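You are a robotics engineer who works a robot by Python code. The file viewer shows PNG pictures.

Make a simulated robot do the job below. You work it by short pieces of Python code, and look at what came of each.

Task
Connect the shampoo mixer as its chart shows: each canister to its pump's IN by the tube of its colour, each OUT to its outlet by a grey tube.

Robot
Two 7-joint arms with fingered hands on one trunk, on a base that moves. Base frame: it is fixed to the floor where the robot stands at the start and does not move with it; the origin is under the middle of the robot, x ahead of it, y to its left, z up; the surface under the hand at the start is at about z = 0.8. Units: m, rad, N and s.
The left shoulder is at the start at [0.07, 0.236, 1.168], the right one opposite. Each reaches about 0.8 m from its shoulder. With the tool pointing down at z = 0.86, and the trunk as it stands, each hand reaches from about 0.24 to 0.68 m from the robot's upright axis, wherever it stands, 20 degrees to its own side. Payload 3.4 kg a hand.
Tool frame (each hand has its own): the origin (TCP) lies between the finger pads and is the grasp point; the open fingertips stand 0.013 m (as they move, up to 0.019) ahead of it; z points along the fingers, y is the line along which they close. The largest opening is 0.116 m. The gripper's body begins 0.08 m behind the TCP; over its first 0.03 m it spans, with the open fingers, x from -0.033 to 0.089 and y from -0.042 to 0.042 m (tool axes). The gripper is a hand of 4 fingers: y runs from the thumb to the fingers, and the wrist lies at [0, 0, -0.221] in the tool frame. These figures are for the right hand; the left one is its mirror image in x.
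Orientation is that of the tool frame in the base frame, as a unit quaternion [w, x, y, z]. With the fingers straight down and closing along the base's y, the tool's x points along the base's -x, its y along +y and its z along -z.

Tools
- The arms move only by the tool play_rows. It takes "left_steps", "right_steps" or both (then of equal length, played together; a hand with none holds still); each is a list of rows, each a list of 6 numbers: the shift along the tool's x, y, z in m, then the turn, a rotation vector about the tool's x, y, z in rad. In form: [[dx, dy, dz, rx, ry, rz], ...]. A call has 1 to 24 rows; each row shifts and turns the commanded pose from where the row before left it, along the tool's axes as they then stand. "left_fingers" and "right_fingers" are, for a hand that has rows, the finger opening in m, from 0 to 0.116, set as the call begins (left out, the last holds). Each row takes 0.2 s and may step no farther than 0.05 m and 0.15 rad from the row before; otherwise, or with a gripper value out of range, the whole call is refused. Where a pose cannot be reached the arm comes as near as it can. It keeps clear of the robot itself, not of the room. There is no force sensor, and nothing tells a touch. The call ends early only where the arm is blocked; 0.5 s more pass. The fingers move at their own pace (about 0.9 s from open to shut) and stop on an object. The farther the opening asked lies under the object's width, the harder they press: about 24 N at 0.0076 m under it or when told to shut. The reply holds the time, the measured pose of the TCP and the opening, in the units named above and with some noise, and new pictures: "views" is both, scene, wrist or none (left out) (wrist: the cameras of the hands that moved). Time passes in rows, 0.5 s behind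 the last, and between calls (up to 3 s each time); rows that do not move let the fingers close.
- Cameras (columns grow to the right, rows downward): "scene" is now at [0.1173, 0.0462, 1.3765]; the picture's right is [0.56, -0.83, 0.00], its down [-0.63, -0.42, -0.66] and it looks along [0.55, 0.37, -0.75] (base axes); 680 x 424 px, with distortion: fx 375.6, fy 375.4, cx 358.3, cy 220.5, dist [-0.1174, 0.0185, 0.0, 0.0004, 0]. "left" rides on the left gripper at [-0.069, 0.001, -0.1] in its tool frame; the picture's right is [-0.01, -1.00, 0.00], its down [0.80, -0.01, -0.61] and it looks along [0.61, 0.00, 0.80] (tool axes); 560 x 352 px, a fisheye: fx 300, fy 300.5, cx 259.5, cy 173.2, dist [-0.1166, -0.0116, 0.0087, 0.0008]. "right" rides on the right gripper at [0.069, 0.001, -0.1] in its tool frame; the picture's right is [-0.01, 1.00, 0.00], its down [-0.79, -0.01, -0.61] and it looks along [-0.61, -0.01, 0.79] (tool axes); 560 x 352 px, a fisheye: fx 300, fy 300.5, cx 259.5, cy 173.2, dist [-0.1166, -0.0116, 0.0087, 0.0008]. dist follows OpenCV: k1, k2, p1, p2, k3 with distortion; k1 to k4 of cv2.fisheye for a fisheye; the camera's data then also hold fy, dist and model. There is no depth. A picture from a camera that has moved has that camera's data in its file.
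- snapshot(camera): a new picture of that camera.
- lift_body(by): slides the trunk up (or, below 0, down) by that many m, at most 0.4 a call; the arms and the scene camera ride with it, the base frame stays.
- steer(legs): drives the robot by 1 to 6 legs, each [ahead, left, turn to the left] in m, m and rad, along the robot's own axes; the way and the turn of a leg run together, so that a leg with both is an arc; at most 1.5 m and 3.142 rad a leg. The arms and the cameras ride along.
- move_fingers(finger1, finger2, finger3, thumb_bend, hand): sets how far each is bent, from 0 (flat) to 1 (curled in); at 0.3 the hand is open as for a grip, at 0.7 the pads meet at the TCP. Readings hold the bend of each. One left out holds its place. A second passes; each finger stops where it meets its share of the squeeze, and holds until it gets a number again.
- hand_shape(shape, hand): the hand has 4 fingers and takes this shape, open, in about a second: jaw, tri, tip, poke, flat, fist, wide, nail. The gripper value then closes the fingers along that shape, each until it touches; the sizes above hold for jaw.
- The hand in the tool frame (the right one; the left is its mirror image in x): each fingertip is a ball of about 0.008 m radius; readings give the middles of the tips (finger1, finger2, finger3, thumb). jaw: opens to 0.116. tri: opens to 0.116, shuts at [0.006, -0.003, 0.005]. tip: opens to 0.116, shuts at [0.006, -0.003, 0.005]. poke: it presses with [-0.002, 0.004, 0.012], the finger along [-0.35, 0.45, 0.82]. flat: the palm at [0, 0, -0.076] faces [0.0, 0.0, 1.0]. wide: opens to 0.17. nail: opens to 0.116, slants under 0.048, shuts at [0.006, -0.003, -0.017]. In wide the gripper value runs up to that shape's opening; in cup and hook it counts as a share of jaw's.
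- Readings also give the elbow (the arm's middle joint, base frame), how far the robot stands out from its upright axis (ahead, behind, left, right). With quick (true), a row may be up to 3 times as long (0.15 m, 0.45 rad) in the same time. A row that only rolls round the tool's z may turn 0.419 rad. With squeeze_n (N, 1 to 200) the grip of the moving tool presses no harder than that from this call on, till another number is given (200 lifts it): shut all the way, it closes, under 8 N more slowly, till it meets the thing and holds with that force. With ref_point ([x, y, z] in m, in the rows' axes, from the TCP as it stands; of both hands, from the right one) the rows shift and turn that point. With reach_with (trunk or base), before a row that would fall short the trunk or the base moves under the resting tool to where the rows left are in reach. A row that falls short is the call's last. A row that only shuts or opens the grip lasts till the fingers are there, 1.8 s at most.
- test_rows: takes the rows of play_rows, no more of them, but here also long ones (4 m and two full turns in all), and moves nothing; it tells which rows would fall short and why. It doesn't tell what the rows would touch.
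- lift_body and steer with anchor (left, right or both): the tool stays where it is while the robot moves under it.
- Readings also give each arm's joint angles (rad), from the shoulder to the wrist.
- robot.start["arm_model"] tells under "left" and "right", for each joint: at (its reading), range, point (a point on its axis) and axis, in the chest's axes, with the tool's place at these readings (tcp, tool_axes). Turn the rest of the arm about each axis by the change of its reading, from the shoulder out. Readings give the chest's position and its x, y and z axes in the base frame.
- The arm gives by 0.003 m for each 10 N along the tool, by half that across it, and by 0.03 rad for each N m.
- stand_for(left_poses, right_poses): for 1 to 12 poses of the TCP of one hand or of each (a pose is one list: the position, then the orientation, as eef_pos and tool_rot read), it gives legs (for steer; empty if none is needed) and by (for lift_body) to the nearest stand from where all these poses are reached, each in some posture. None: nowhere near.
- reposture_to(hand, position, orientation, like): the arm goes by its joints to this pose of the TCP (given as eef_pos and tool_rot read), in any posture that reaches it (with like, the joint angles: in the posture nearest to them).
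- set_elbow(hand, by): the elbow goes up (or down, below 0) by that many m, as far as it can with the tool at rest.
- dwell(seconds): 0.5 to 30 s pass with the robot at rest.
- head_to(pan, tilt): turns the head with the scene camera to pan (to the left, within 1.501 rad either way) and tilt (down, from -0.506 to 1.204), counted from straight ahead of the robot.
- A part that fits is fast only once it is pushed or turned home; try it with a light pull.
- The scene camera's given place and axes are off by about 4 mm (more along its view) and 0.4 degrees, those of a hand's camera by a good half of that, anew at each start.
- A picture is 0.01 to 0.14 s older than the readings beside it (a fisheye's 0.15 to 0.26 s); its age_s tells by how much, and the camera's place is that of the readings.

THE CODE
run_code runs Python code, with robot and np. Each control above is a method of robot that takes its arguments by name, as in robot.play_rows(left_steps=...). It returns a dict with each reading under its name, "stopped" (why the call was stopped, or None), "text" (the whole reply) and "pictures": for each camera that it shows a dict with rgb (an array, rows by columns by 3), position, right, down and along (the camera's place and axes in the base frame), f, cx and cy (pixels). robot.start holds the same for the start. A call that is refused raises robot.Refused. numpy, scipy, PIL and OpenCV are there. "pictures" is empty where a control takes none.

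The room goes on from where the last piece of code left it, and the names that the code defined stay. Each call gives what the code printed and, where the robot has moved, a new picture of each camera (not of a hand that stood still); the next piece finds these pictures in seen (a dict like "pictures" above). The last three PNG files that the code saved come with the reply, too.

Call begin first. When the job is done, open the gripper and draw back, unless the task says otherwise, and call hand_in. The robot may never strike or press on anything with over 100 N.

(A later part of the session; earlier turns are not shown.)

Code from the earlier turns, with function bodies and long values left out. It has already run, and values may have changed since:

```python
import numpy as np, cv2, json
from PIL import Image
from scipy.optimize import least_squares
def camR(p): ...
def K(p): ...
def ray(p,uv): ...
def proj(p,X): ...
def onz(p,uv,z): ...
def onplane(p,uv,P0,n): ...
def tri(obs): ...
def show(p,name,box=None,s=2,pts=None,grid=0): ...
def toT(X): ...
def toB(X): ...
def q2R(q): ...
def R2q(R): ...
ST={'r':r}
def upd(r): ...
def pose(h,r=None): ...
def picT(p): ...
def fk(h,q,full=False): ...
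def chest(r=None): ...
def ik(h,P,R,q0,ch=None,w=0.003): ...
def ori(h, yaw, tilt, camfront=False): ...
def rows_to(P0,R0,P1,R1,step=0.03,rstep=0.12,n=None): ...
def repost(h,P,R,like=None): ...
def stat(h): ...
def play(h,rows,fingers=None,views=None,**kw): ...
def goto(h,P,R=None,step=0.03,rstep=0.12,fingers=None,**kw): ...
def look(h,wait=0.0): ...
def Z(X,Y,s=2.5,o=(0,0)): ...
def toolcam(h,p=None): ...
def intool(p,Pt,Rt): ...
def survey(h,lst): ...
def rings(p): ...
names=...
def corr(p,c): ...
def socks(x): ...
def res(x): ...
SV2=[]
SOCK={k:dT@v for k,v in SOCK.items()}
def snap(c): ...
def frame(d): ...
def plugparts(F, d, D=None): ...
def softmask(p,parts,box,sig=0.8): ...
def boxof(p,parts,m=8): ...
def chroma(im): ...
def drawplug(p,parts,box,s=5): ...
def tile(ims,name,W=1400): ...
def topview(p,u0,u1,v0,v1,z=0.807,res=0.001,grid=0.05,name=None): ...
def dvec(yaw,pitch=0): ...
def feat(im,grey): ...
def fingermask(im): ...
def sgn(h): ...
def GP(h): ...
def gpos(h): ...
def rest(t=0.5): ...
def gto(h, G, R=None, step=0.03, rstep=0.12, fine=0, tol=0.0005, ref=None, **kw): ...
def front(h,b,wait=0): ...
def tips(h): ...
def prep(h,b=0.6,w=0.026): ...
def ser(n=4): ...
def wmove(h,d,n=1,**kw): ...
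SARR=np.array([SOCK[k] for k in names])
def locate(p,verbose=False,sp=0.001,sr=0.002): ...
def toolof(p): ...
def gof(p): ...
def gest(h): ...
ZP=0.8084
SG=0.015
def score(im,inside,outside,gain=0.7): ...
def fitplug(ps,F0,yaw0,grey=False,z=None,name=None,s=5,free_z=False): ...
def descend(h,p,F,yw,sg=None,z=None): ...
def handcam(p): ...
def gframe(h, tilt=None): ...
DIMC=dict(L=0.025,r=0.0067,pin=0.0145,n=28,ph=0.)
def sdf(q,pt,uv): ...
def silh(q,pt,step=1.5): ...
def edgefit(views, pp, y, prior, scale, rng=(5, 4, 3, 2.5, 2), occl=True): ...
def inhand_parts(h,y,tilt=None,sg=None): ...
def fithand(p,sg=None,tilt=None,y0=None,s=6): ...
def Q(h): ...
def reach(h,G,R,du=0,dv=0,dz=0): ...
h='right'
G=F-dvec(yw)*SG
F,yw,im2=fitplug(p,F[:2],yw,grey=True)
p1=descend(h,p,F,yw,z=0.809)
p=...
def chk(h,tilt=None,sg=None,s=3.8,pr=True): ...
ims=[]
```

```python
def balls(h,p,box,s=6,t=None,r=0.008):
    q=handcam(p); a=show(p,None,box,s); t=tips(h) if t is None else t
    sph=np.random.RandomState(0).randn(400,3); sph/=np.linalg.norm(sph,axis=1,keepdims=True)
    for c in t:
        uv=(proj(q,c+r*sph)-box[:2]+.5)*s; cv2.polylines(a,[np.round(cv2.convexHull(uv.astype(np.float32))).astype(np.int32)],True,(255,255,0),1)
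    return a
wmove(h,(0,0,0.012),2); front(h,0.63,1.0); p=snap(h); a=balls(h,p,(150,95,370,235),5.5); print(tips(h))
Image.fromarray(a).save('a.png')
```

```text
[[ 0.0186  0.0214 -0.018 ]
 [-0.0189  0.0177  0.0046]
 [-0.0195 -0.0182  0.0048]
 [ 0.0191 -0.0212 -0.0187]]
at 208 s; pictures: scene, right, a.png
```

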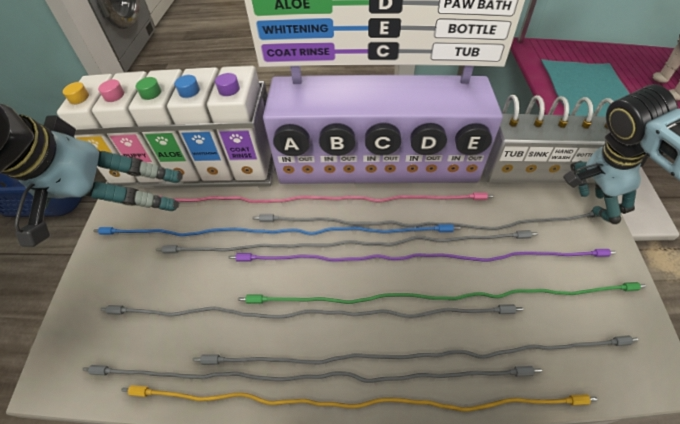

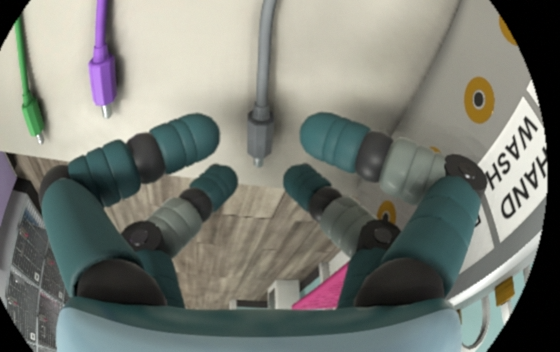

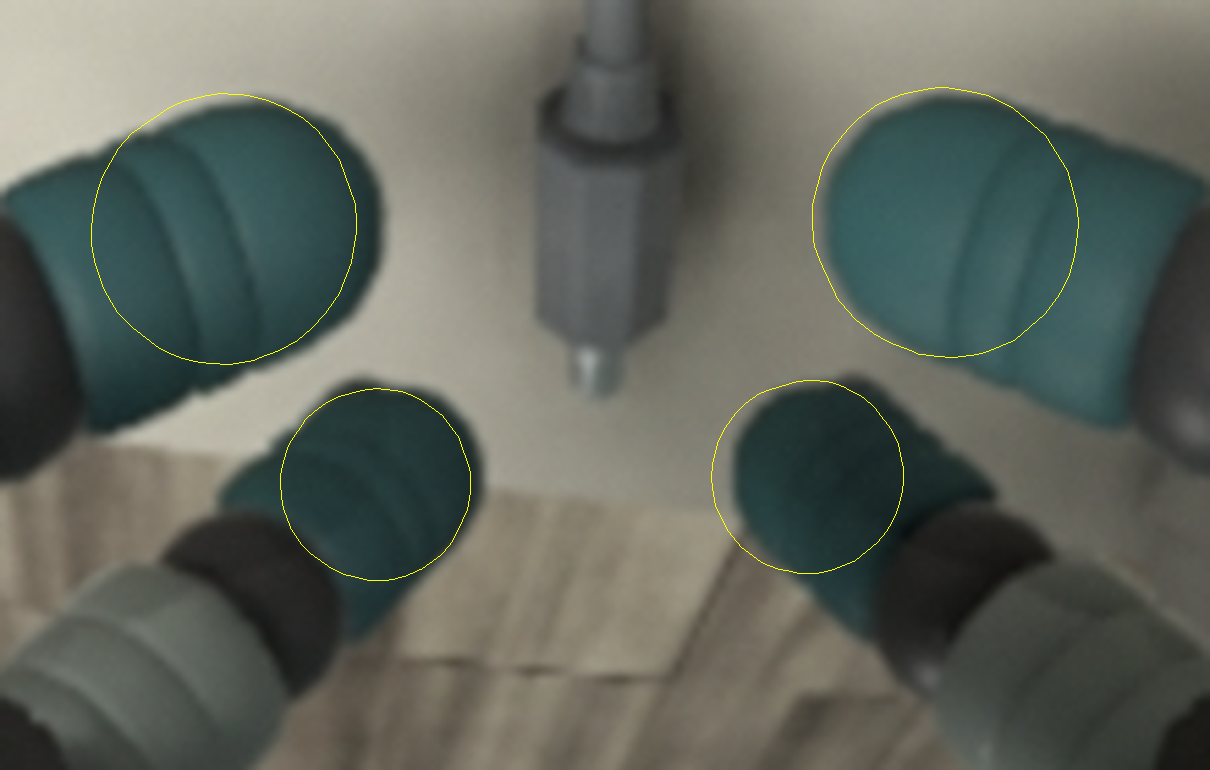

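```python
GOFF={'right':np.array([0,0.0014,0]),'left':np.zeros(3)}
GZ=0.005
def GP(h): return np.array([-0.019*sgn(h),0,GZ])+GOFF[h]
F,yw,im2=fitplug(p,F[:2],yw,grey=True); print(F,yw)
upd(robot.hand_shape(shape='nail',hand=h)); play(h,[[0]*6],fingers=0.026); rest(0.8); print(tips(h).tolist())
GZ=-0.0175
G=F-dvec(yw)*0.016; gto(h,(G[0],G[1],0.84),ori(h,yw,0)); rest()
p=snap(h); F,yw,im3=fitplug(p,F[:2],yw,grey=True); print(F,yw,gof(p)); tile(im2+im3,'a.png')
```

```text
[ 0.6497 -0.3086  0.8084] -80.67742256269521
[[0.0195, 0.0208, -0.017], [-0.0187, 0.0208, -0.0173], [-0.0179, -0.0213, -0.0189], [0.0192, -0.0208, -0.0188]]
[ 0.6509 -0.3102  0.8084] -81.02013144484675 [ 0.647  -0.2928  0.8392]
at 214 s; pictures: scene, right, a.png
```

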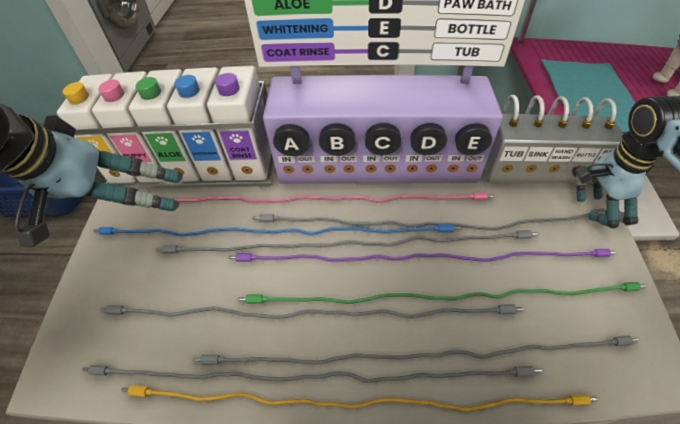

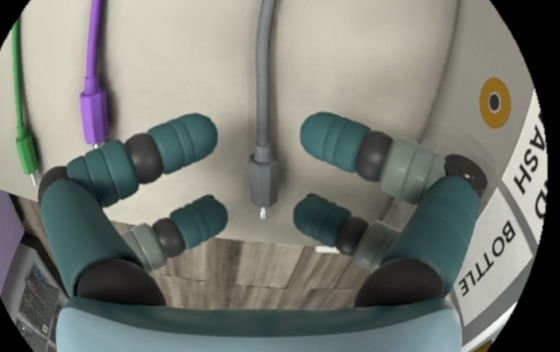

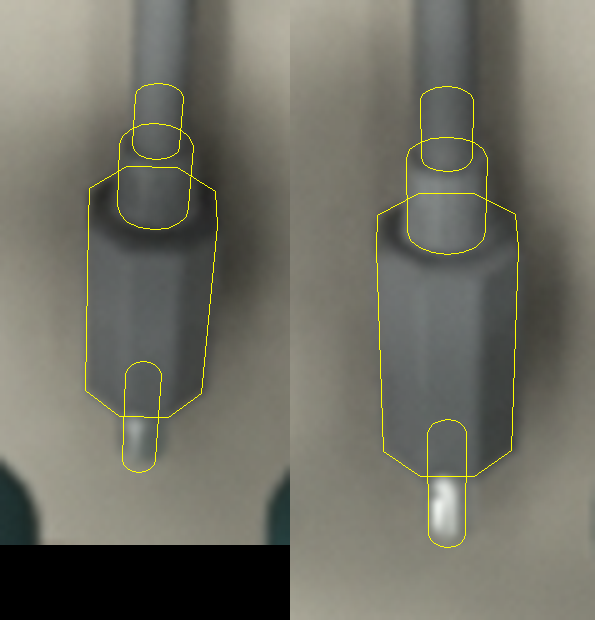

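```python
p1=descend(h,p,F,yw,sg=0.016,z=0.809)
BX=(205,110,325,260); ims=[show(p1,None,BX,2.9)]
r=play(h,[[0]*6],fingers=0.0,squeeze_n=5); rest(0.5); print(tips(h).tolist(),r['right_gripper_width']); ims.append(show(snap(h),None,BX,2.9))
wmove(h,(0,0,0.016),2); rest(); print(tips(h).tolist()); ims.append(show(snap(h),None,BX,2.9))
wmove(h,(0,0,0.016),2); rest(2); print(tips(h).tolist()); ims.append(show(snap(h),None,BX,2.9))
tile(ims,'a.png')
```

```text
at [ 0.6486 -0.2943  0.8107] target [ 0.6484 -0.2944  0.8084] tips moved [0. 0. 0. 0.]
[[0.0186, 0.0076, -0.0155], [-0.0185, 0.0126, -0.019], [-0.0191, -0.0131, -0.0175], [0.0189, -0.0068, -0.0164]] 0.0016
[[0.0188, 0.0079, -0.018], [-0.0185, 0.0126, -0.019], [-0.0191, -0.0131, -0.0175], [0.0189, -0.0068, -0.0164]]
[[0.0188, 0.0079, -0.018], [-0.0185, 0.0126, -0.019], [-0.0191, -0.0131, -0.0175], [0.0189, -0.0068, -0.0164]]
at 223 s; pictures: scene, right, a.png
```

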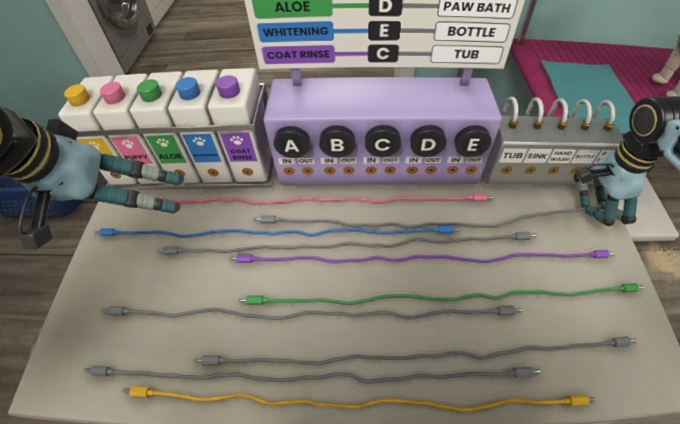

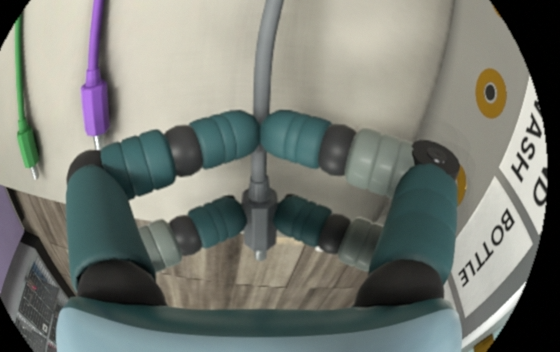

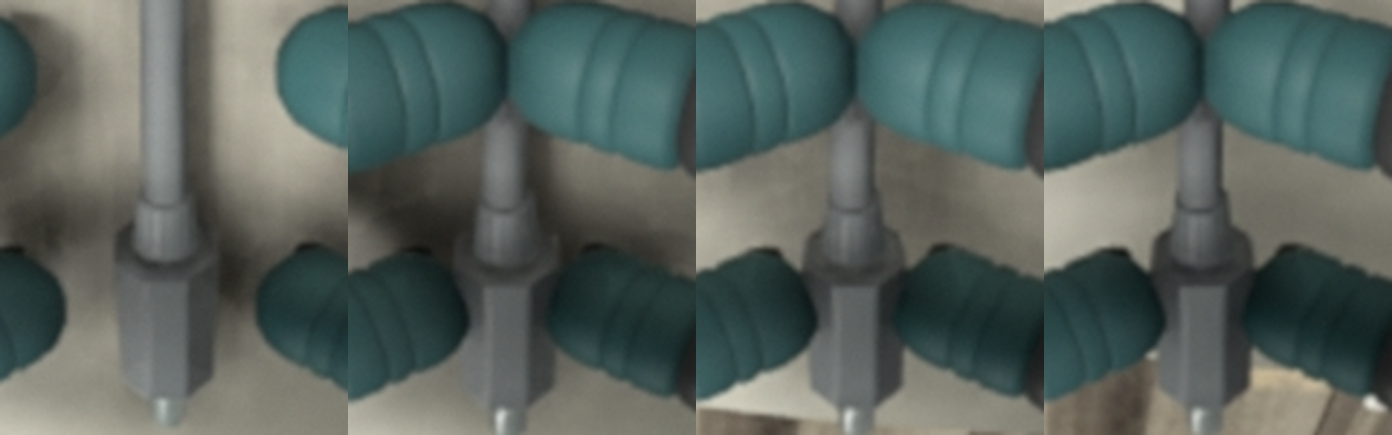

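```python
TILT=0; SG=0.016
def fithand(p,sg=None,tilt=None,y0=None,s=6):
    h=p['hand']; q=handcam(p); t=tips(h); lat=(gframe(h,tilt).T@(t[1:3].mean(0)+GOFF[h]-GP(h)))[1]
    y=np.array([0,lat,-0.0015,0,0.]) if y0 is None else np.array(y0,float)
    pp=lambda y: inhand_parts(h,y,tilt,sg)[0]
    y,E=edgefit([(q,p['rgb'])],pp,y,lambda y:[y[0]/0.0003,(y[2]+0.0015)/0.002,y[3]/8,y[4]/6],[.001,.001,.001,2,2])
    parts,F,d=inhand_parts(h,y,tilt,sg); c=proj(q,GP(h))[0]; box=(int(c[0])-45,int(c[1])-55,int(c[0])+45,int(c[1])+55); a=drawplug(q,parts,box,s)
    for e in E[0]: cv2.circle(a,tuple(int(v) for v in (e-box[:2]+.5)*s),2,(255,0,0),-1)
    return y,F+d*DIMC['pin'],d,a
ims=[chk(h)[-1]]
for yaw in (-55,-28,0):
    gto(h,(0.65,-0.30,0.845),ori(h,yaw,0),rstep=0.08); rest(); ims.append(chk(h)[-1])
tile(ims,'a.png')
```

```text
t 222.7 plug [-0.2 -0.4 -1.9] [0.5 2. ] sep 25.7 tipz [-19.  -17.5] tipy [ 12.6 -13.1]
t 224.8 plug [-0.1 -0.4 -2.2] [-0.2  3. ] sep 25.7 tipz [-19.  -17.5] tipy [ 12.6 -13.1]
t 227.2 plug [-0.2 -0.6 -2.2] [0.7 1.8] sep 25.7 tipz [-19.  -17.5] tipy [ 12.6 -13.1]
t 229.8 plug [-0.2 -0.6 -2.1] [1.1 1.5] sep 25.7 tipz [-19.  -17.5] tipy [ 12.6 -13.1]
at 230 s; pictures: scene, right, a.png
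```

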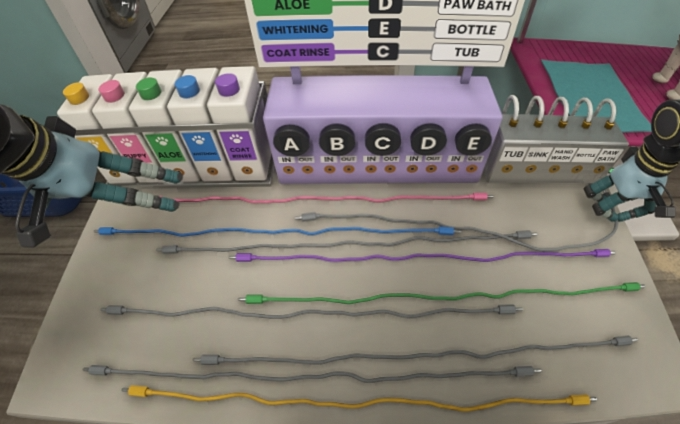

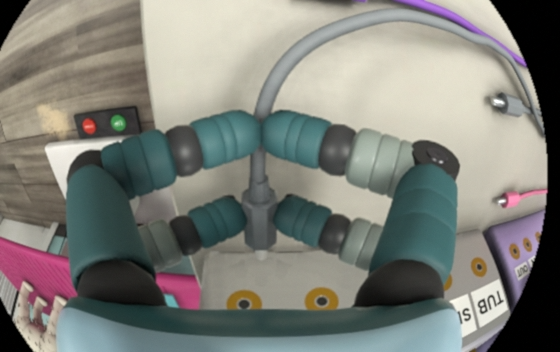

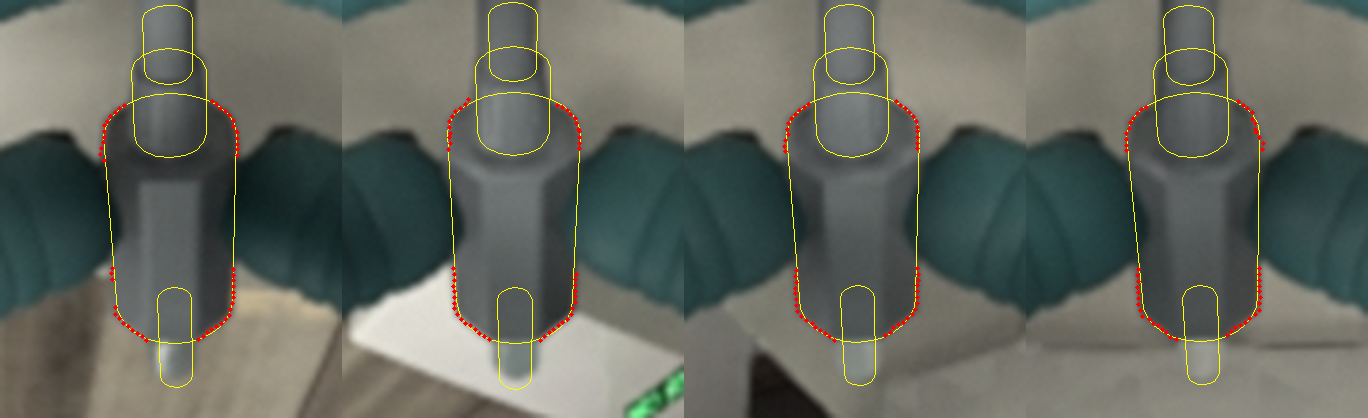

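```python
def measure(h,sock,y0=None,pr=True):
    p=snap(h); q=locate(p,sp=0.0008,sr=0.0015); y,tipT,d,im=fithand(p,y0=y0,s=4)
    P,R=toolof(q); tip=P+R@tipT; dw=R@d; e=tip-SOCK[sock]
    yaw=np.degrees(np.arctan2(dw[1],dw[0])); pit=np.degrees(np.arcsin(dw[2])); t=tips(h)
    if pr: print('tip-sock',np.round(e*1000,1),'yaw,pitch',round(yaw,1),round(pit,1),'inhand',np.round(y[:3]*1000,1),np.round(y[3:],1),'rings',q['nr'],'sep',round((t[1,1]-t[2,1])*1000,1),'hand',np.round((gof(q)-SOCK[sock])*1000,1))
    c=proj(handcam(p),GP(h))[0]; box=(int(c[0])-45,int(c[1])-55,int(c[0])+45,int(c[1])+55)
    uv=(proj(q,SOCK[sock])[0]-box[:2]+.5)*4; cv2.drawMarker(im,tuple(int(v) for v in uv),(0,255,0),cv2.MARKER_CROSS,9,1)
    return dict(p=p,q=q,y=y,tipT=tipT,d=d,e=e,yaw=yaw,pit=pit,im=im)
ims=[]
for dist in (0.025,0.012,0.005,0.005):
    m=measure(h,'Paw'); ims.append(m['im'])
    wmove(h,np.array([-dist,0,0])-m['e'],2); rest()
m=measure(h,'Paw'); ims.append(m['im']); tile(ims[1:],'a.png',1500)
```

```text
tip-sock [-48.5  11.3  -0.9] yaw,pitch 1.0 1.4 inhand [-0.1 -0.6 -2.1] [1.1 1.2] rings 1 sep 25.7 hand [-78.8  11.4   0.4]
tip-sock [-26.3   0.8  -0.7] yaw,pitch 1.3 1.9 inhand [-0.1 -0.7 -2.2] [1.4 1.7] rings 4 sep 25.7 hand [-56.7   0.7   0.5]
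tip-sock [-10.3   0.1   0.5] yaw,pitch 1.2 0.9 inhand [-0.1 -0.7 -2.2] [1.1 0.7] rings 2 sep 25.7 hand [-40.7   0.1   2.3]
tip-sock [-6.2 -1.7  3. ] yaw,pitch 1.1 5.2 inhand [-0.  -0.7 -2.1] [1.3 5. ] rings 2 sep 25.7 hand [-36.5  -1.7   2.3]
tip-sock [-5.5  0.2  1.5] yaw,pitch 1.2 7.2 inhand [-0.1 -0.7 -1.8] [1.3 6.9] rings 2 sep 25.7 hand [-35.7   0.3  -0.5]
at 236 s; pictures: scene, right, a.png
```

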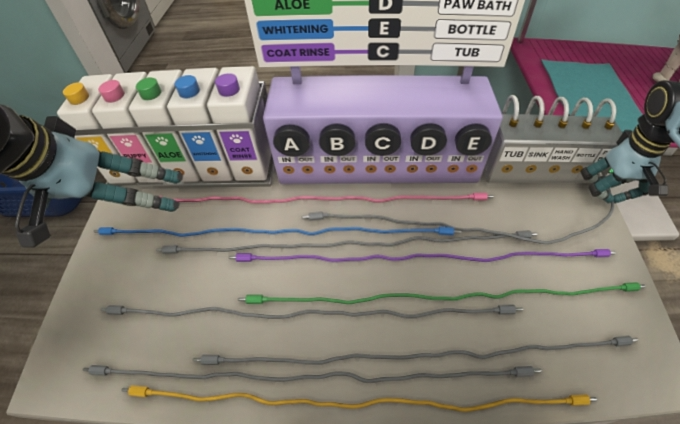

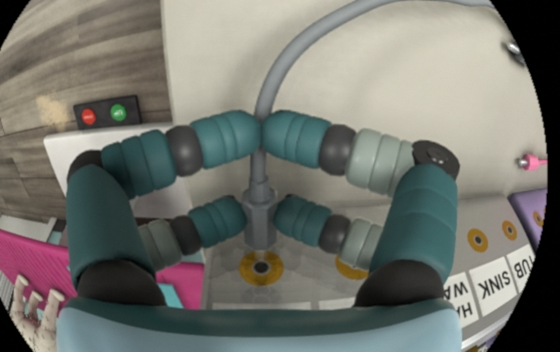

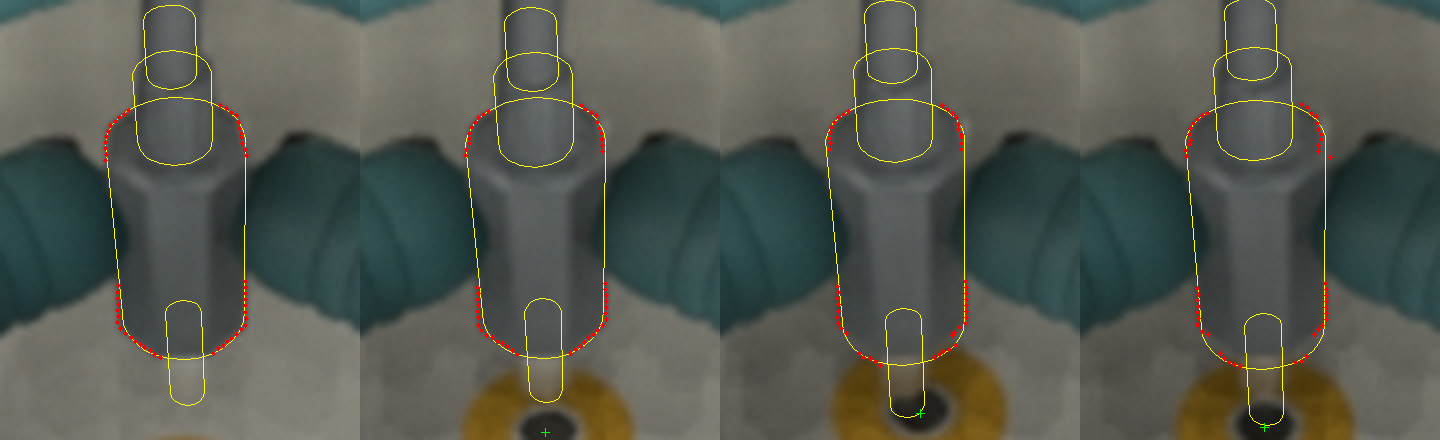

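```python
def brass(I):
    f=I.astype(float)+3; return (f[...,0]-f[...,2])/(f[...,0]+f[...,2])
def ringedges(p,RR,rg):
    f=cv2.GaussianBlur(p['rgb'],(0,0),0.6).astype(np.float32); H,W=f.shape[:2]; out=[]
    for j,S in enumerate(SARR):
        if (S-p['position'])@p['along']<0.03 or np.linalg.norm(S-p['position'])>0.33: continue
        t=np.arange(36)*np.pi/18; D=np.c_[0*t,np.cos(t),np.sin(t)]
        uv=proj(p,S+RR*D); c=proj(p,S)[0]
        if not(10<c[0]<W-10 and 10<c[1]<H-10): continue
        T=np.roll(uv,-1,0)-np.roll(uv,1,0); N=np.c_[T[:,1],-T[:,0]]; N/=np.linalg.norm(N,axis=1,keepdims=True); N*=np.sign(((uv-c)*N).sum(1))[:,None]
        ts=np.arange(-rg-2.5,rg+2.51,0.25); X=uv[:,None]+N[:,None]*ts[None,:,None]
        I=cv2.remap(f,X[...,0].astype(np.float32),X[...,1].astype(np.float32),cv2.INTER_LINEAR)
        sc=I[...,0]-I[...,2]; g=sc[:,:-8]-sc[:,8:]; tt=ts[4:-4]; k=np.argmax(g[:,6:-6],1)+6
        for i in range(36):
            a=I[i,k[i]+4-10]; b=I[i,k[i]+4+10]
            if k[i] in (6,g.shape[1]-7) or g[i,k[i]]<10: continue
            if not(brass(a)>0.30 and 0.55<a[1]/(a[0]+1)<0.9 and brass(b)<0.2): continue
            if (b[1]-b[0])/(b.sum()+9)>0.03 or b.sum()<0.8*a.sum(): continue
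            out.append((j,S+RR*D[i],uv[i]+N[i]*tt[k[i]],N[i],D[i]))
    return out
RR=0.010
def locate(p,verbose=False,sp=0.0008,sr=0.0015):
    c=np.zeros(6); q=dict(p); q['nr']=0
    for rg in (5,3,2):
        E=ringedges(q,RR,rg)
        if len(E)<10: return q
        X=np.array([e[1] for e in E]); U=np.array([e[2] for e in E]); N=np.array([e[3] for e in E])
        def f(c):
            r=((proj(corr(p,c),X)-U)*N).sum(1)/0.6; r=np.sign(r)*np.sqrt(np.log1p(r*r)); return np.r_[r,c[:3]/sp,c[3:]/sr]
        s=least_squares(f,c,x_scale=.001); c=s.x; q=corr(p,c); q['nr']=len(E)
    if verbose: print('rings',sorted(set(names[e[0]] for e in E)),len(E),'corr',np.round(c*1000,1),'rms',np.round(np.std(s.fun[:-6])*.6,2))
    return q
rs=[]
for q in SV2:
    for e in ringedges(q,0.010,3):
        X=onplane(q,e[2],SARR[e[0]],np.array([1.,0,0]))[0]; rs.append(np.linalg.norm(X-SARR[e[0]]))
RR=float(np.median(rs)); print('ring r',RR,np.std(rs))
TIP=np.array([0,-0.0007,-0.0022,1.3,1.3])
def measure(h,sock,yfix=None,pr=True):
    p=snap(h); q=locate(p)
    y=fithand(p)[0] if yfix is None else yfix
    parts,F,d=inhand_parts(h,y); tipT=F+d*DIMC['pin']
    P,R=toolof(q); tip=P+R@tipT; dw=R@d; e=tip-SOCK[sock]
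    yaw=np.degrees(np.arctan2(dw[1],dw[0])); pit=np.degrees(np.arcsin(dw[2])); t=tips(h)
    if pr: print('tip-sock',np.round(e*1000,1),'yaw,pitch',round(yaw,1),round(pit,1),'inhand',np.round(y[:3]*1000,1),np.round(y[3:],1),'edges',q['nr'],'sep',round((t[1,1]-t[2,1])*1000,1),'vis-pic',np.round((gof(q)-gof(p))*1000,1))
    hc=handcam(p); c=proj(hc,GP(h))[0]; box=(int(c[0])-42,int(c[1])-50,int(c[0])+42,int(c[1])+75); im=drawplug(hc,[parts[0],parts[3]],box,4)
    tt=np.arange(25)*np.pi/12
    for rr in (RR,):
        uv=(proj(q,SOCK[sock]+rr*np.c_[0*tt,np.cos(tt),np.sin(tt)])-box[:2]+.5)*4
        for a in uv: cv2.circle(im,tuple(int(v) for v in a),1,(0,255,0),-1)
    uv=(proj(q,SOCK[sock])[0]-box[:2]+.5)*4; cv2.drawMarker(im,tuple(int(v) for v in uv),(0,255,0),cv2.MARKER_CROSS,7,1)
    return dict(p=p,q=q,y=y,tipT=tipT,d=d,e=e,yaw=yaw,pit=pit,im=im)
ims=[]
for dist in (0.003,0.002):
    m=measure(h,'Paw',TIP); ims.append(m['im'])
    wmove(h,np.array([-dist,0,0])-m['e'],2); rest()
m=measure(h,'Paw',TIP); ims.append(m['im']); tile(ims,'a.png',1500)
```

```text
ring r 0.010345633259623909 0.000421967139034407
tip-sock [-4.6  0.5 -2.3] yaw,pitch 1.2 1.6 inhand [ 0.  -0.7 -2.2] [1.3 1.3] edges 134 sep 25.7 vis-pic [ 0.1  0.8 -0.4]
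tip-sock [-2.3  0.3 -0.9] yaw,pitch 1.3 1.5 inhand [ 0.  -0.7 -2.2] [1.3 1.3] edges 132 sep 25.7 vis-pic [ 0.8  0.  -1.9]
tip-sock [-2.   0.8  0.3] yaw,pitch 1.2 1.6 inhand [ 0.  -0.7 -2.2] [1.3 1.3] edges 130 sep 25.7 vis-pic [ 0.5  0.4 -0.4]
at 238 s; pictures: scene, a.png
```

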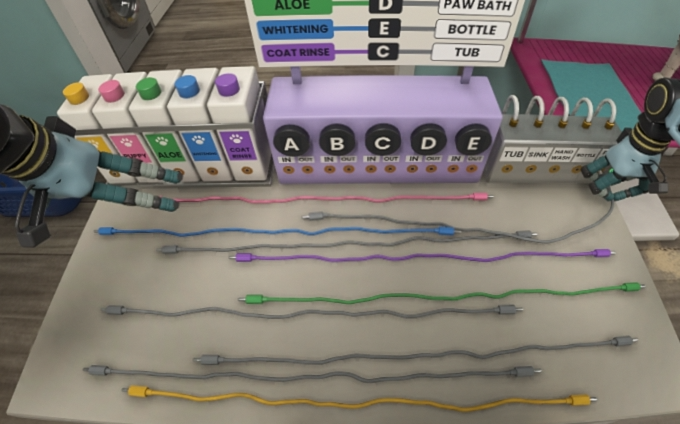

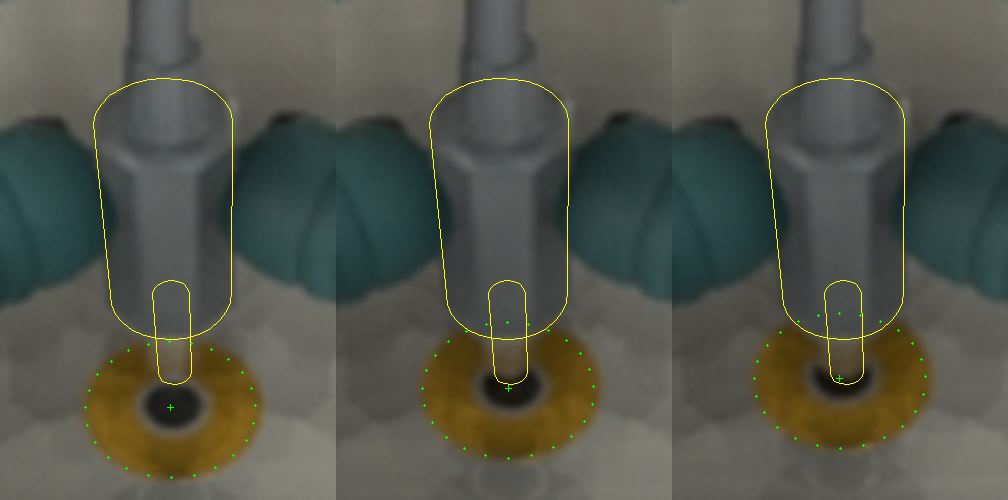

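```python
ims=[]
for i in range(4):
    e=m['e']; wmove(h,(0.0033,-0.5*e[1],-0.5*e[2]),2); rest(); m=measure(h,'Paw',TIP); ims.append(m['im'])
tile(ims,'a.png',1500); print(tips(h).tolist())
```

```text
tip-sock [ 1.4 -0.1 -0.4] yaw,pitch 1.2 1.6 inhand [ 0.  -0.7 -2.2] [1.3 1.3] edges 116 sep 25.7 vis-pic [ 1.4 -0.2 -0.9]
tip-sock [ 3.5 -0.5 -0. ] yaw,pitch 1.3 1.5 inhand [ 0.  -0.7 -2.2] [1.3 1.3] edges 111 sep 25.7 vis-pic [ 0.1 -0.7 -1.6]
tip-sock [ 7.2 -0.9  0.2] yaw,pitch 1.2 1.7 inhand [ 0.  -0.7 -2.2] [1.3 1.3] edges 107 sep 25.7 vis-pic [-0.1  0.6 -0.4]
tip-sock [ 9.1 -0.4 -0.6] yaw,pitch 1.2 1.7 inhand [ 0.  -0.7 -2.2] [1.3 1.3] edges 110 sep 25.7 vis-pic [ 0.9  0.3 -0.1]
[[0.0188, 0.0079, -0.018], [-0.0185, 0.0126, -0.019], [-0.0191, -0.0131, -0.0175], [0.0189, -0.0068, -0.0164]]
at 243 s; pictures: scene, right, a.png
```

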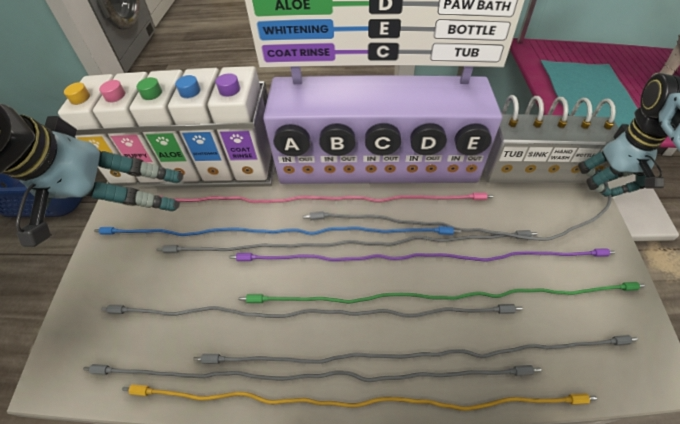

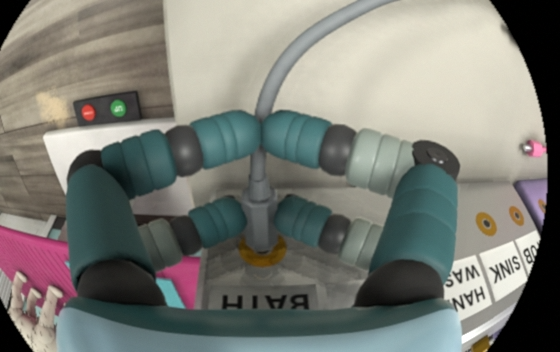

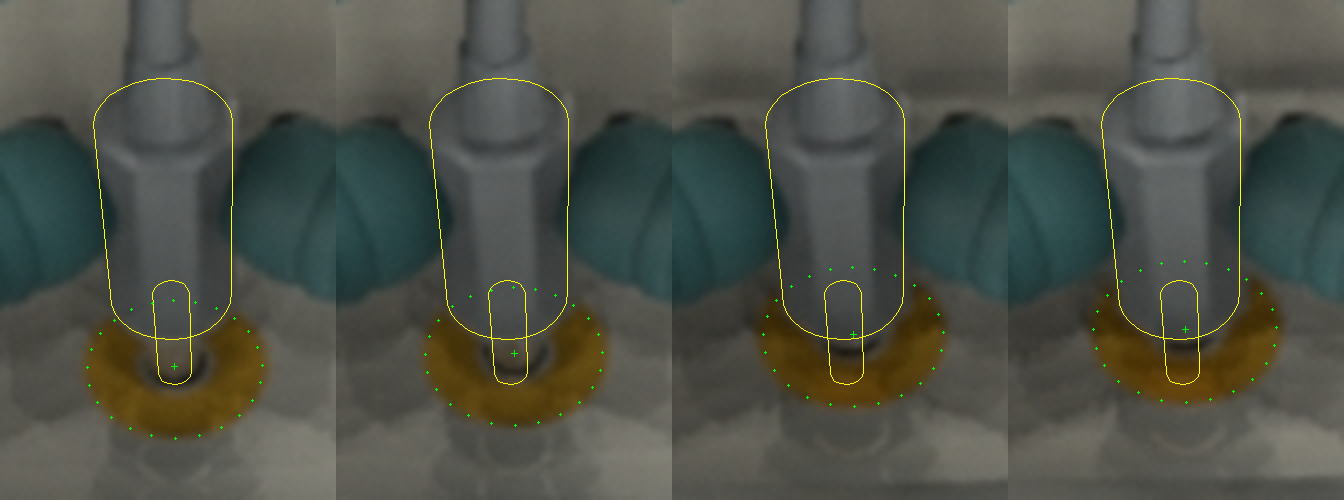

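```python
ims=[]
for i in range(4):
    e=m['e']; wmove(h,(0.002,-0.3*e[1],-0.3*e[2]),2); rest(); m=measure(h,'Paw',TIP); ims.append(m['im']); print(tips(h)[1:3].tolist())
    if m['e'][0]>0.0152: break
tile(ims,'a.png',1500)
```

```text
tip-sock [10.7 -0.6 -0. ] yaw,pitch 1.2 1.7 inhand [ 0.  -0.7 -2.2] [1.3 1.3] edges 101 sep 25.7 vis-pic [-0.   0.4 -1.5]
[[-0.0185, 0.0126, -0.019], [-0.0191, -0.0131, -0.0175]]
tip-sock [12.3 -0.6  0.8] yaw,pitch 1.2 1.7 inhand [ 0.  -0.7 -2.2] [1.3 1.3] edges 98 sep 25.7 vis-pic [-1.2  0.7 -0.7]
[[-0.0185, 0.0126, -0.019], [-0.0191, -0.0131, -0.0175]]
tip-sock [15.7  0.1 -0.1] yaw,pitch 1.2 1.6 inhand [ 0.  -0.7 -2.2] [1.3 1.3] edges 94 sep 25.7 vis-pic [-0.7 -0.1 -0.4]
[[-0.0185, 0.0126, -0.019], [-0.0191, -0.0131, -0.0175]]
at 248 s; pictures: scene, right, a.png
```

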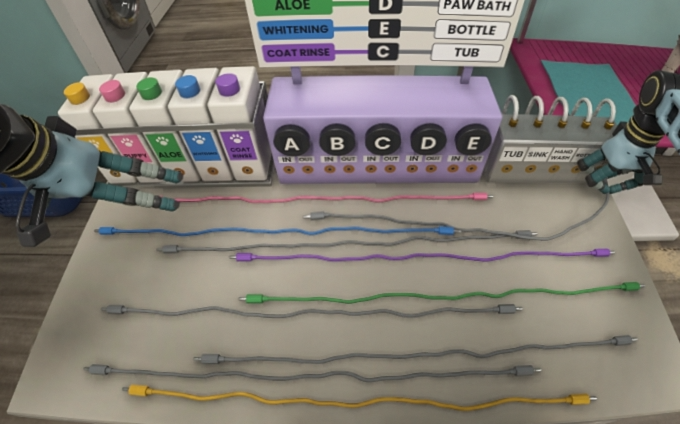

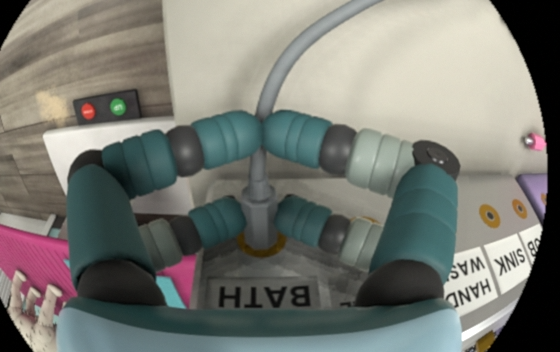

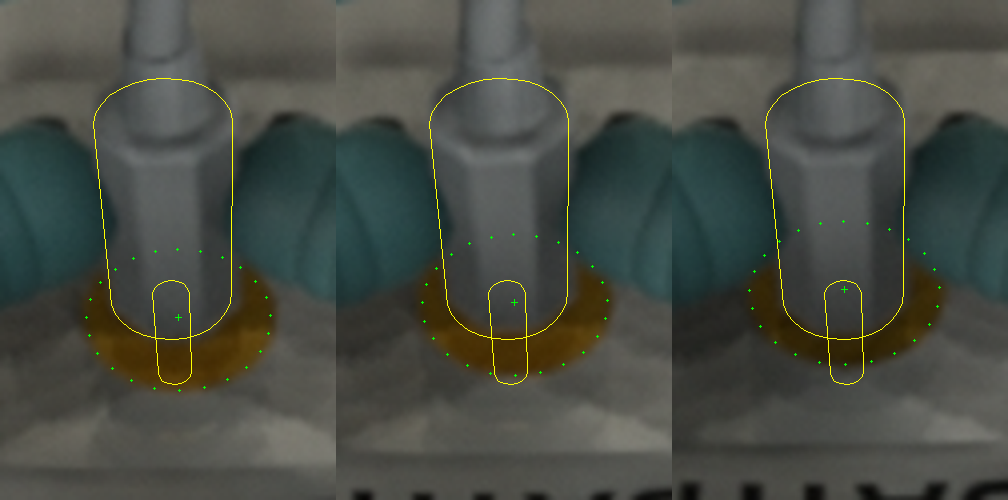

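```python
ims=[]
for d in (0.002,-0.003,-0.002,-0.002):
    wmove(h,(d,0,0),2); rest(); m=measure(h,'Paw',TIP); ims.append(m['im']); print(tips(h)[1:3].tolist())
tile(ims,'a.png',1500)
```

```text
tip-sock [16.3 -0.4 -0.1] yaw,pitch 1.2 1.8 inhand [ 0.  -0.7 -2.2] [1.3 1.3] edges 94 sep 25.7 vis-pic [ 1.1  0.6 -0.6]
[[-0.0185, 0.0126, -0.019], [-0.0191, -0.0131, -0.0175]]
tip-sock [15.8  0.3  0.1] yaw,pitch 1.1 1.7 inhand [ 0.  -0.7 -2.2] [1.3 1.3] edges 93 sep 25.7 vis-pic [ 1.2  0.8 -0.7]
[[-0.0185, 0.0126, -0.019], [-0.0191, -0.0131, -0.0175]]
tip-sock [15.2  0.7 -0.2] yaw,pitch 1.1 1.6 inhand [ 0.  -0.7 -2.2] [1.3 1.3] edges 94 sep 25.7 vis-pic [-0.5  0.1 -0.7]
[[-0.0185, 0.0126, -0.019], [-0.0191, -0.0131, -0.0175]]
tip-sock [14.1  0.9 -0.2] yaw,pitch 1.2 1.4 inhand [ 0.  -0.7 -2.2] [1.3 1.3] edges 93 sep 25.7 vis-pic [ 0.3 -0.3 -0.8]
[[-0.0185, 0.0126, -0.019], [-0.0191, -0.0131, -0.0175]]
at 253 s; pictures: scene, a.png
```

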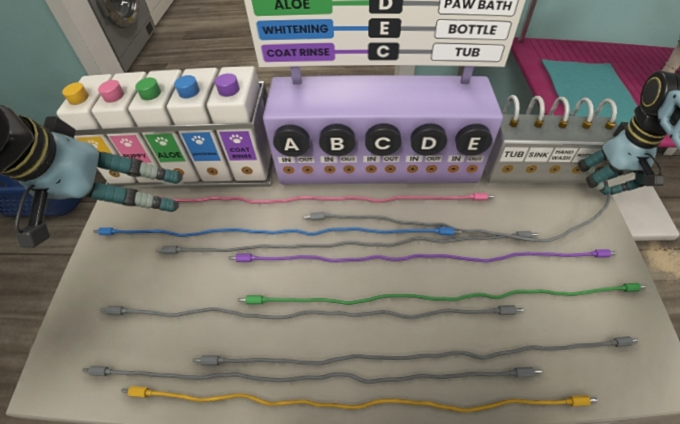

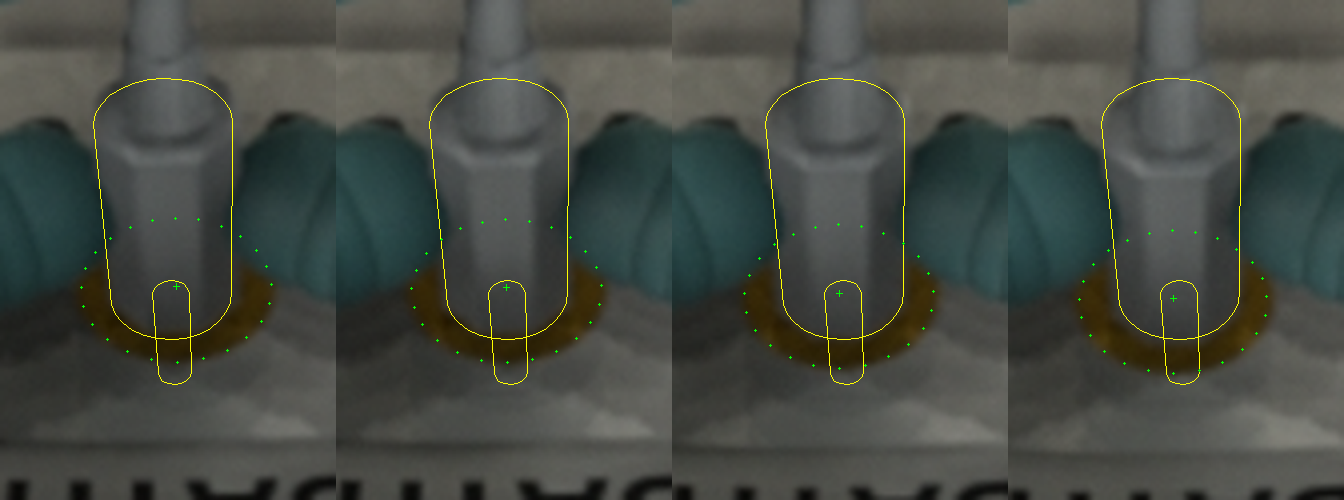

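```python
wmove(h,(0.0035,0,0),2); play(h,[[0]*6],fingers=0.024); rest(0.5)
wmove(h,(-0.006,0,0.025),3); rest(); p=snap(h); q=locate(p,True)
def seatview(q,sock,s=5,gap=0):
    parts=plugparts(SOCK[sock]-[gap,0,0],(1,0,0),DIMC); return drawplug(q,parts[:2],boxof(q,parts,20),s)
ims=[seatview(q,'Paw')]
gto(h,(0.66,-0.27,0.90),ori(h,-40,0)); rest(); p=snap(h); q=locate(p,True); ims.append(seatview(q,'Paw',6)); tile(ims,'a.png')
```

```text
rings ['Bottle', 'Eout', 'Hand', 'Paw', 'Tub'] 89 corr [-0.5 -0.3  0.6 -0.4  1.2 -0.1] rms 0.28
rings ['Bottle', 'Eout', 'Paw', 'Sink', 'Tub'] 129 corr [-0.8 -0.7  0.5  0.6  0.1  0.9] rms 0.21
at 259 s; pictures: scene, right, a.png
```

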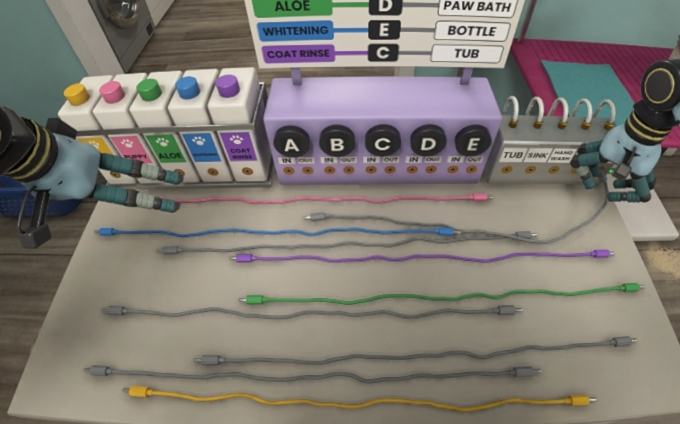

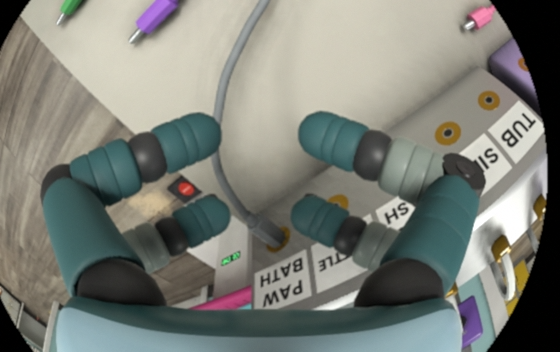

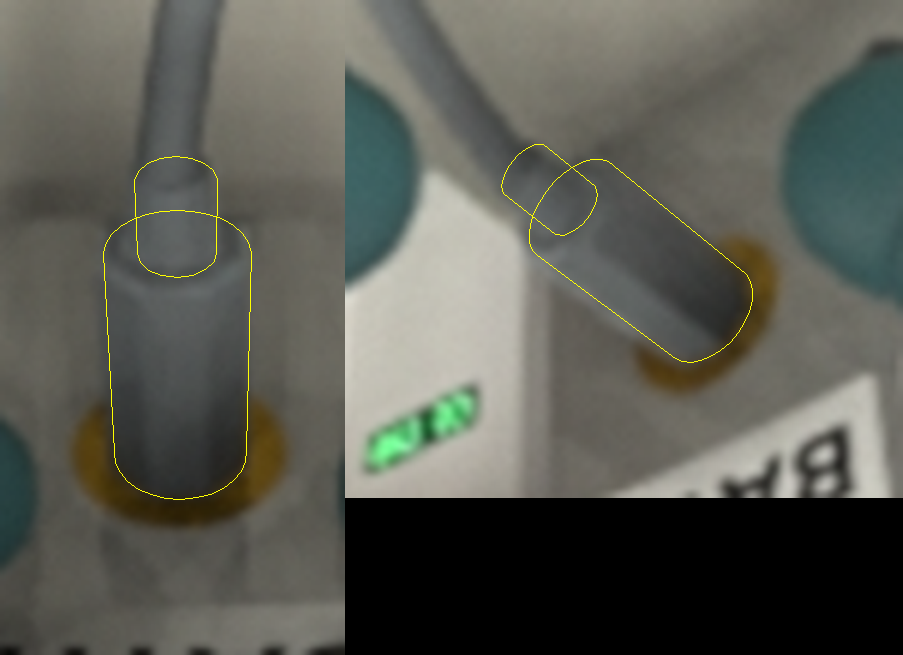

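```python
# knob face: find the plane offset at which letter patches from two views agree
def facepatch(p,u,vc,zc,w=0.022,res=0.0005):
    t=np.arange(-w,w,res); VV,ZZ=np.meshgrid(vc-t,zc-t); uv=proj(p,np.c_[np.full(VV.size,u),VV.ravel(),ZZ.ravel()]).astype(np.float32)
    return cv2.remap(p['rgb'],uv[:,0].reshape(VV.shape),uv[:,1].reshape(VV.shape),cv2.INTER_LINEAR)
best=[(np.corrcoef(facepatch(SV2[8],u,0.1244,0.922,0.016)[...,1].ravel(),facepatch(SV2[9],u,0.1244,0.922,0.016)[...,1].ravel())[0,1],np.corrcoef(facepatch(SV2[10],u,-0.032,0.922,0.016)[...,1].ravel(),facepatch(SV2[11],u,-0.032,0.922,0.016)[...,1].ravel())[0,1],u) for u in np.arange(0.705,0.73,0.001)]
print(max(best),max(best,key=lambda b:b[1]))
uk=max(best,key=lambda b:b[1])[2]
a=facepatch(SV2[11],uk,-0.032,0.922,0.05,0.00025)
b=topview(SV2[1],0.62,0.76,0.48,0.68,z=0.808,res=0.0004,grid=0.02)
tile([a,b],'a.png')
GZ=0.005; front(h,0.69,0.8); print(tips(h).tolist())
gto(h,(0.66,-0.10,0.90),ori(h,0,15)); gto(h,(0.695,-0.064,0.84),ori(h,-10,15)); rest()
p=snap(h); q=locate(p,True); print(gof(q))
```

```text
(np.float64(0.9967397607407635), np.float64(0.9933397252813426), np.float64(0.713)) (np.float64(0.9967397607407635), np.float64(0.9933397252813426), np.float64(0.713))
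[[0.0189, 0.02, -0.0166], [-0.0189, 0.0154, -0.0114], [-0.0194, -0.0149, -0.0118], [0.019, -0.0191, -0.0177]]
rings ['Bottle', 'Bout', 'Cin', 'Cout', 'Ein', 'Eout', 'Sink'] 142 corr [ 0.8  0.8  0.7 -0.7  0.3  0.5] rms 0.25
[ 0.6939 -0.0654  0.8409]
at 265 s; pictures: scene, right, a.png
```

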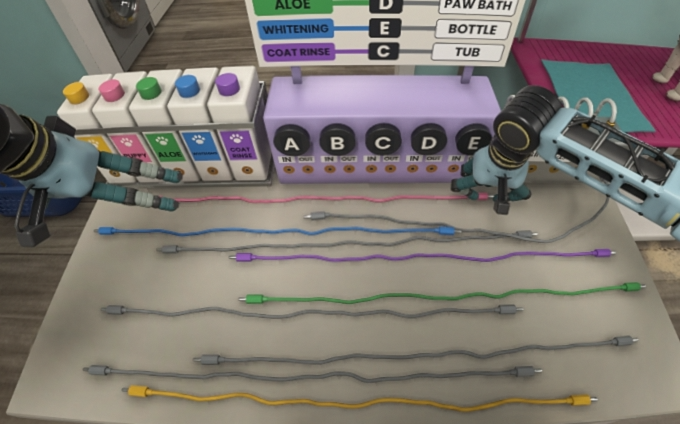

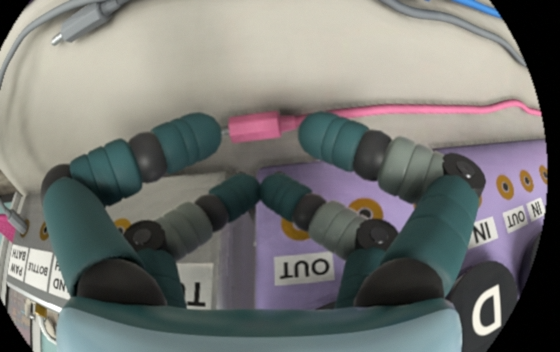

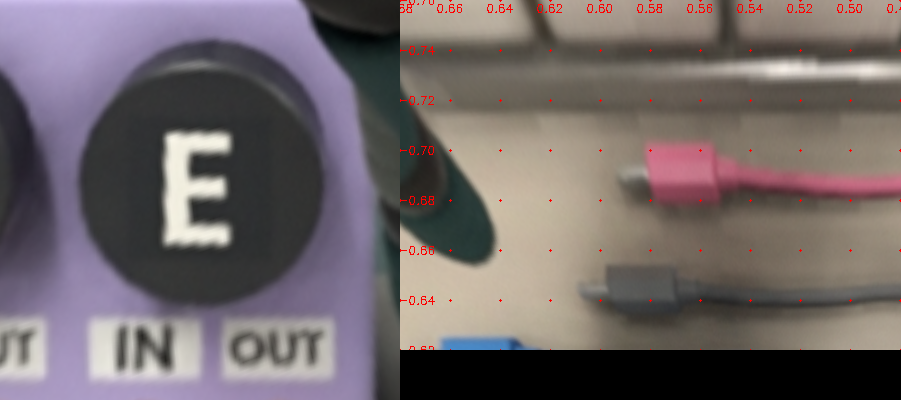

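```python
rest(); print(tips(h).tolist()); GZ=float(tips(h)[1:3,2].mean()); print(GZ)
gto(h,(0.7085,-0.066,0.828),ori(h,8,17)); rest(); p=snap(h); q=locate(p,True); g=gof(q); print(g)
wmove(h,np.array([0.7085,-0.066,0.8115])-g,4); rest(); p=snap(h); q=locate(p); print(gof(q),tips(h)[1:3].tolist()); ims=[show(p,None,(130,60,400,260),2.5)]
gto(h,(0.655,-0.066,0.8115),ori(h,18,17),step=0.006); rest(); p=snap(h); ims.append(show(p,None,(130,60,400,260),2.5)); print(gpos(h))
wmove(h,(0.004,0,0.0),1); wmove(h,(0,0,0.04),3); rest(); p=snap(h); tile(ims,'a.png')
```

```text
[[0.0189, 0.02, -0.0166], [-0.0186, 0.0064, -0.0002], [-0.0187, -0.007, 0.0001], [0.019, -0.0191, -0.0177]]
-5e-05
rings ['Bout', 'Cin', 'Cout', 'Eout', 'Hand', 'Tub'] 165 corr [ 0.7  0.2  1.5 -0.2 -0.1 -1.4] rms 0.31
[ 0.709  -0.0651  0.8268]
[ 0.7075 -0.0657  0.8145] [[-0.0188, 0.0101, 0.0033], [-0.0191, -0.0086, 0.0049]]
[ 0.6554 -0.0658  0.8131]
at 274 s; pictures: scene, right, a.png
```

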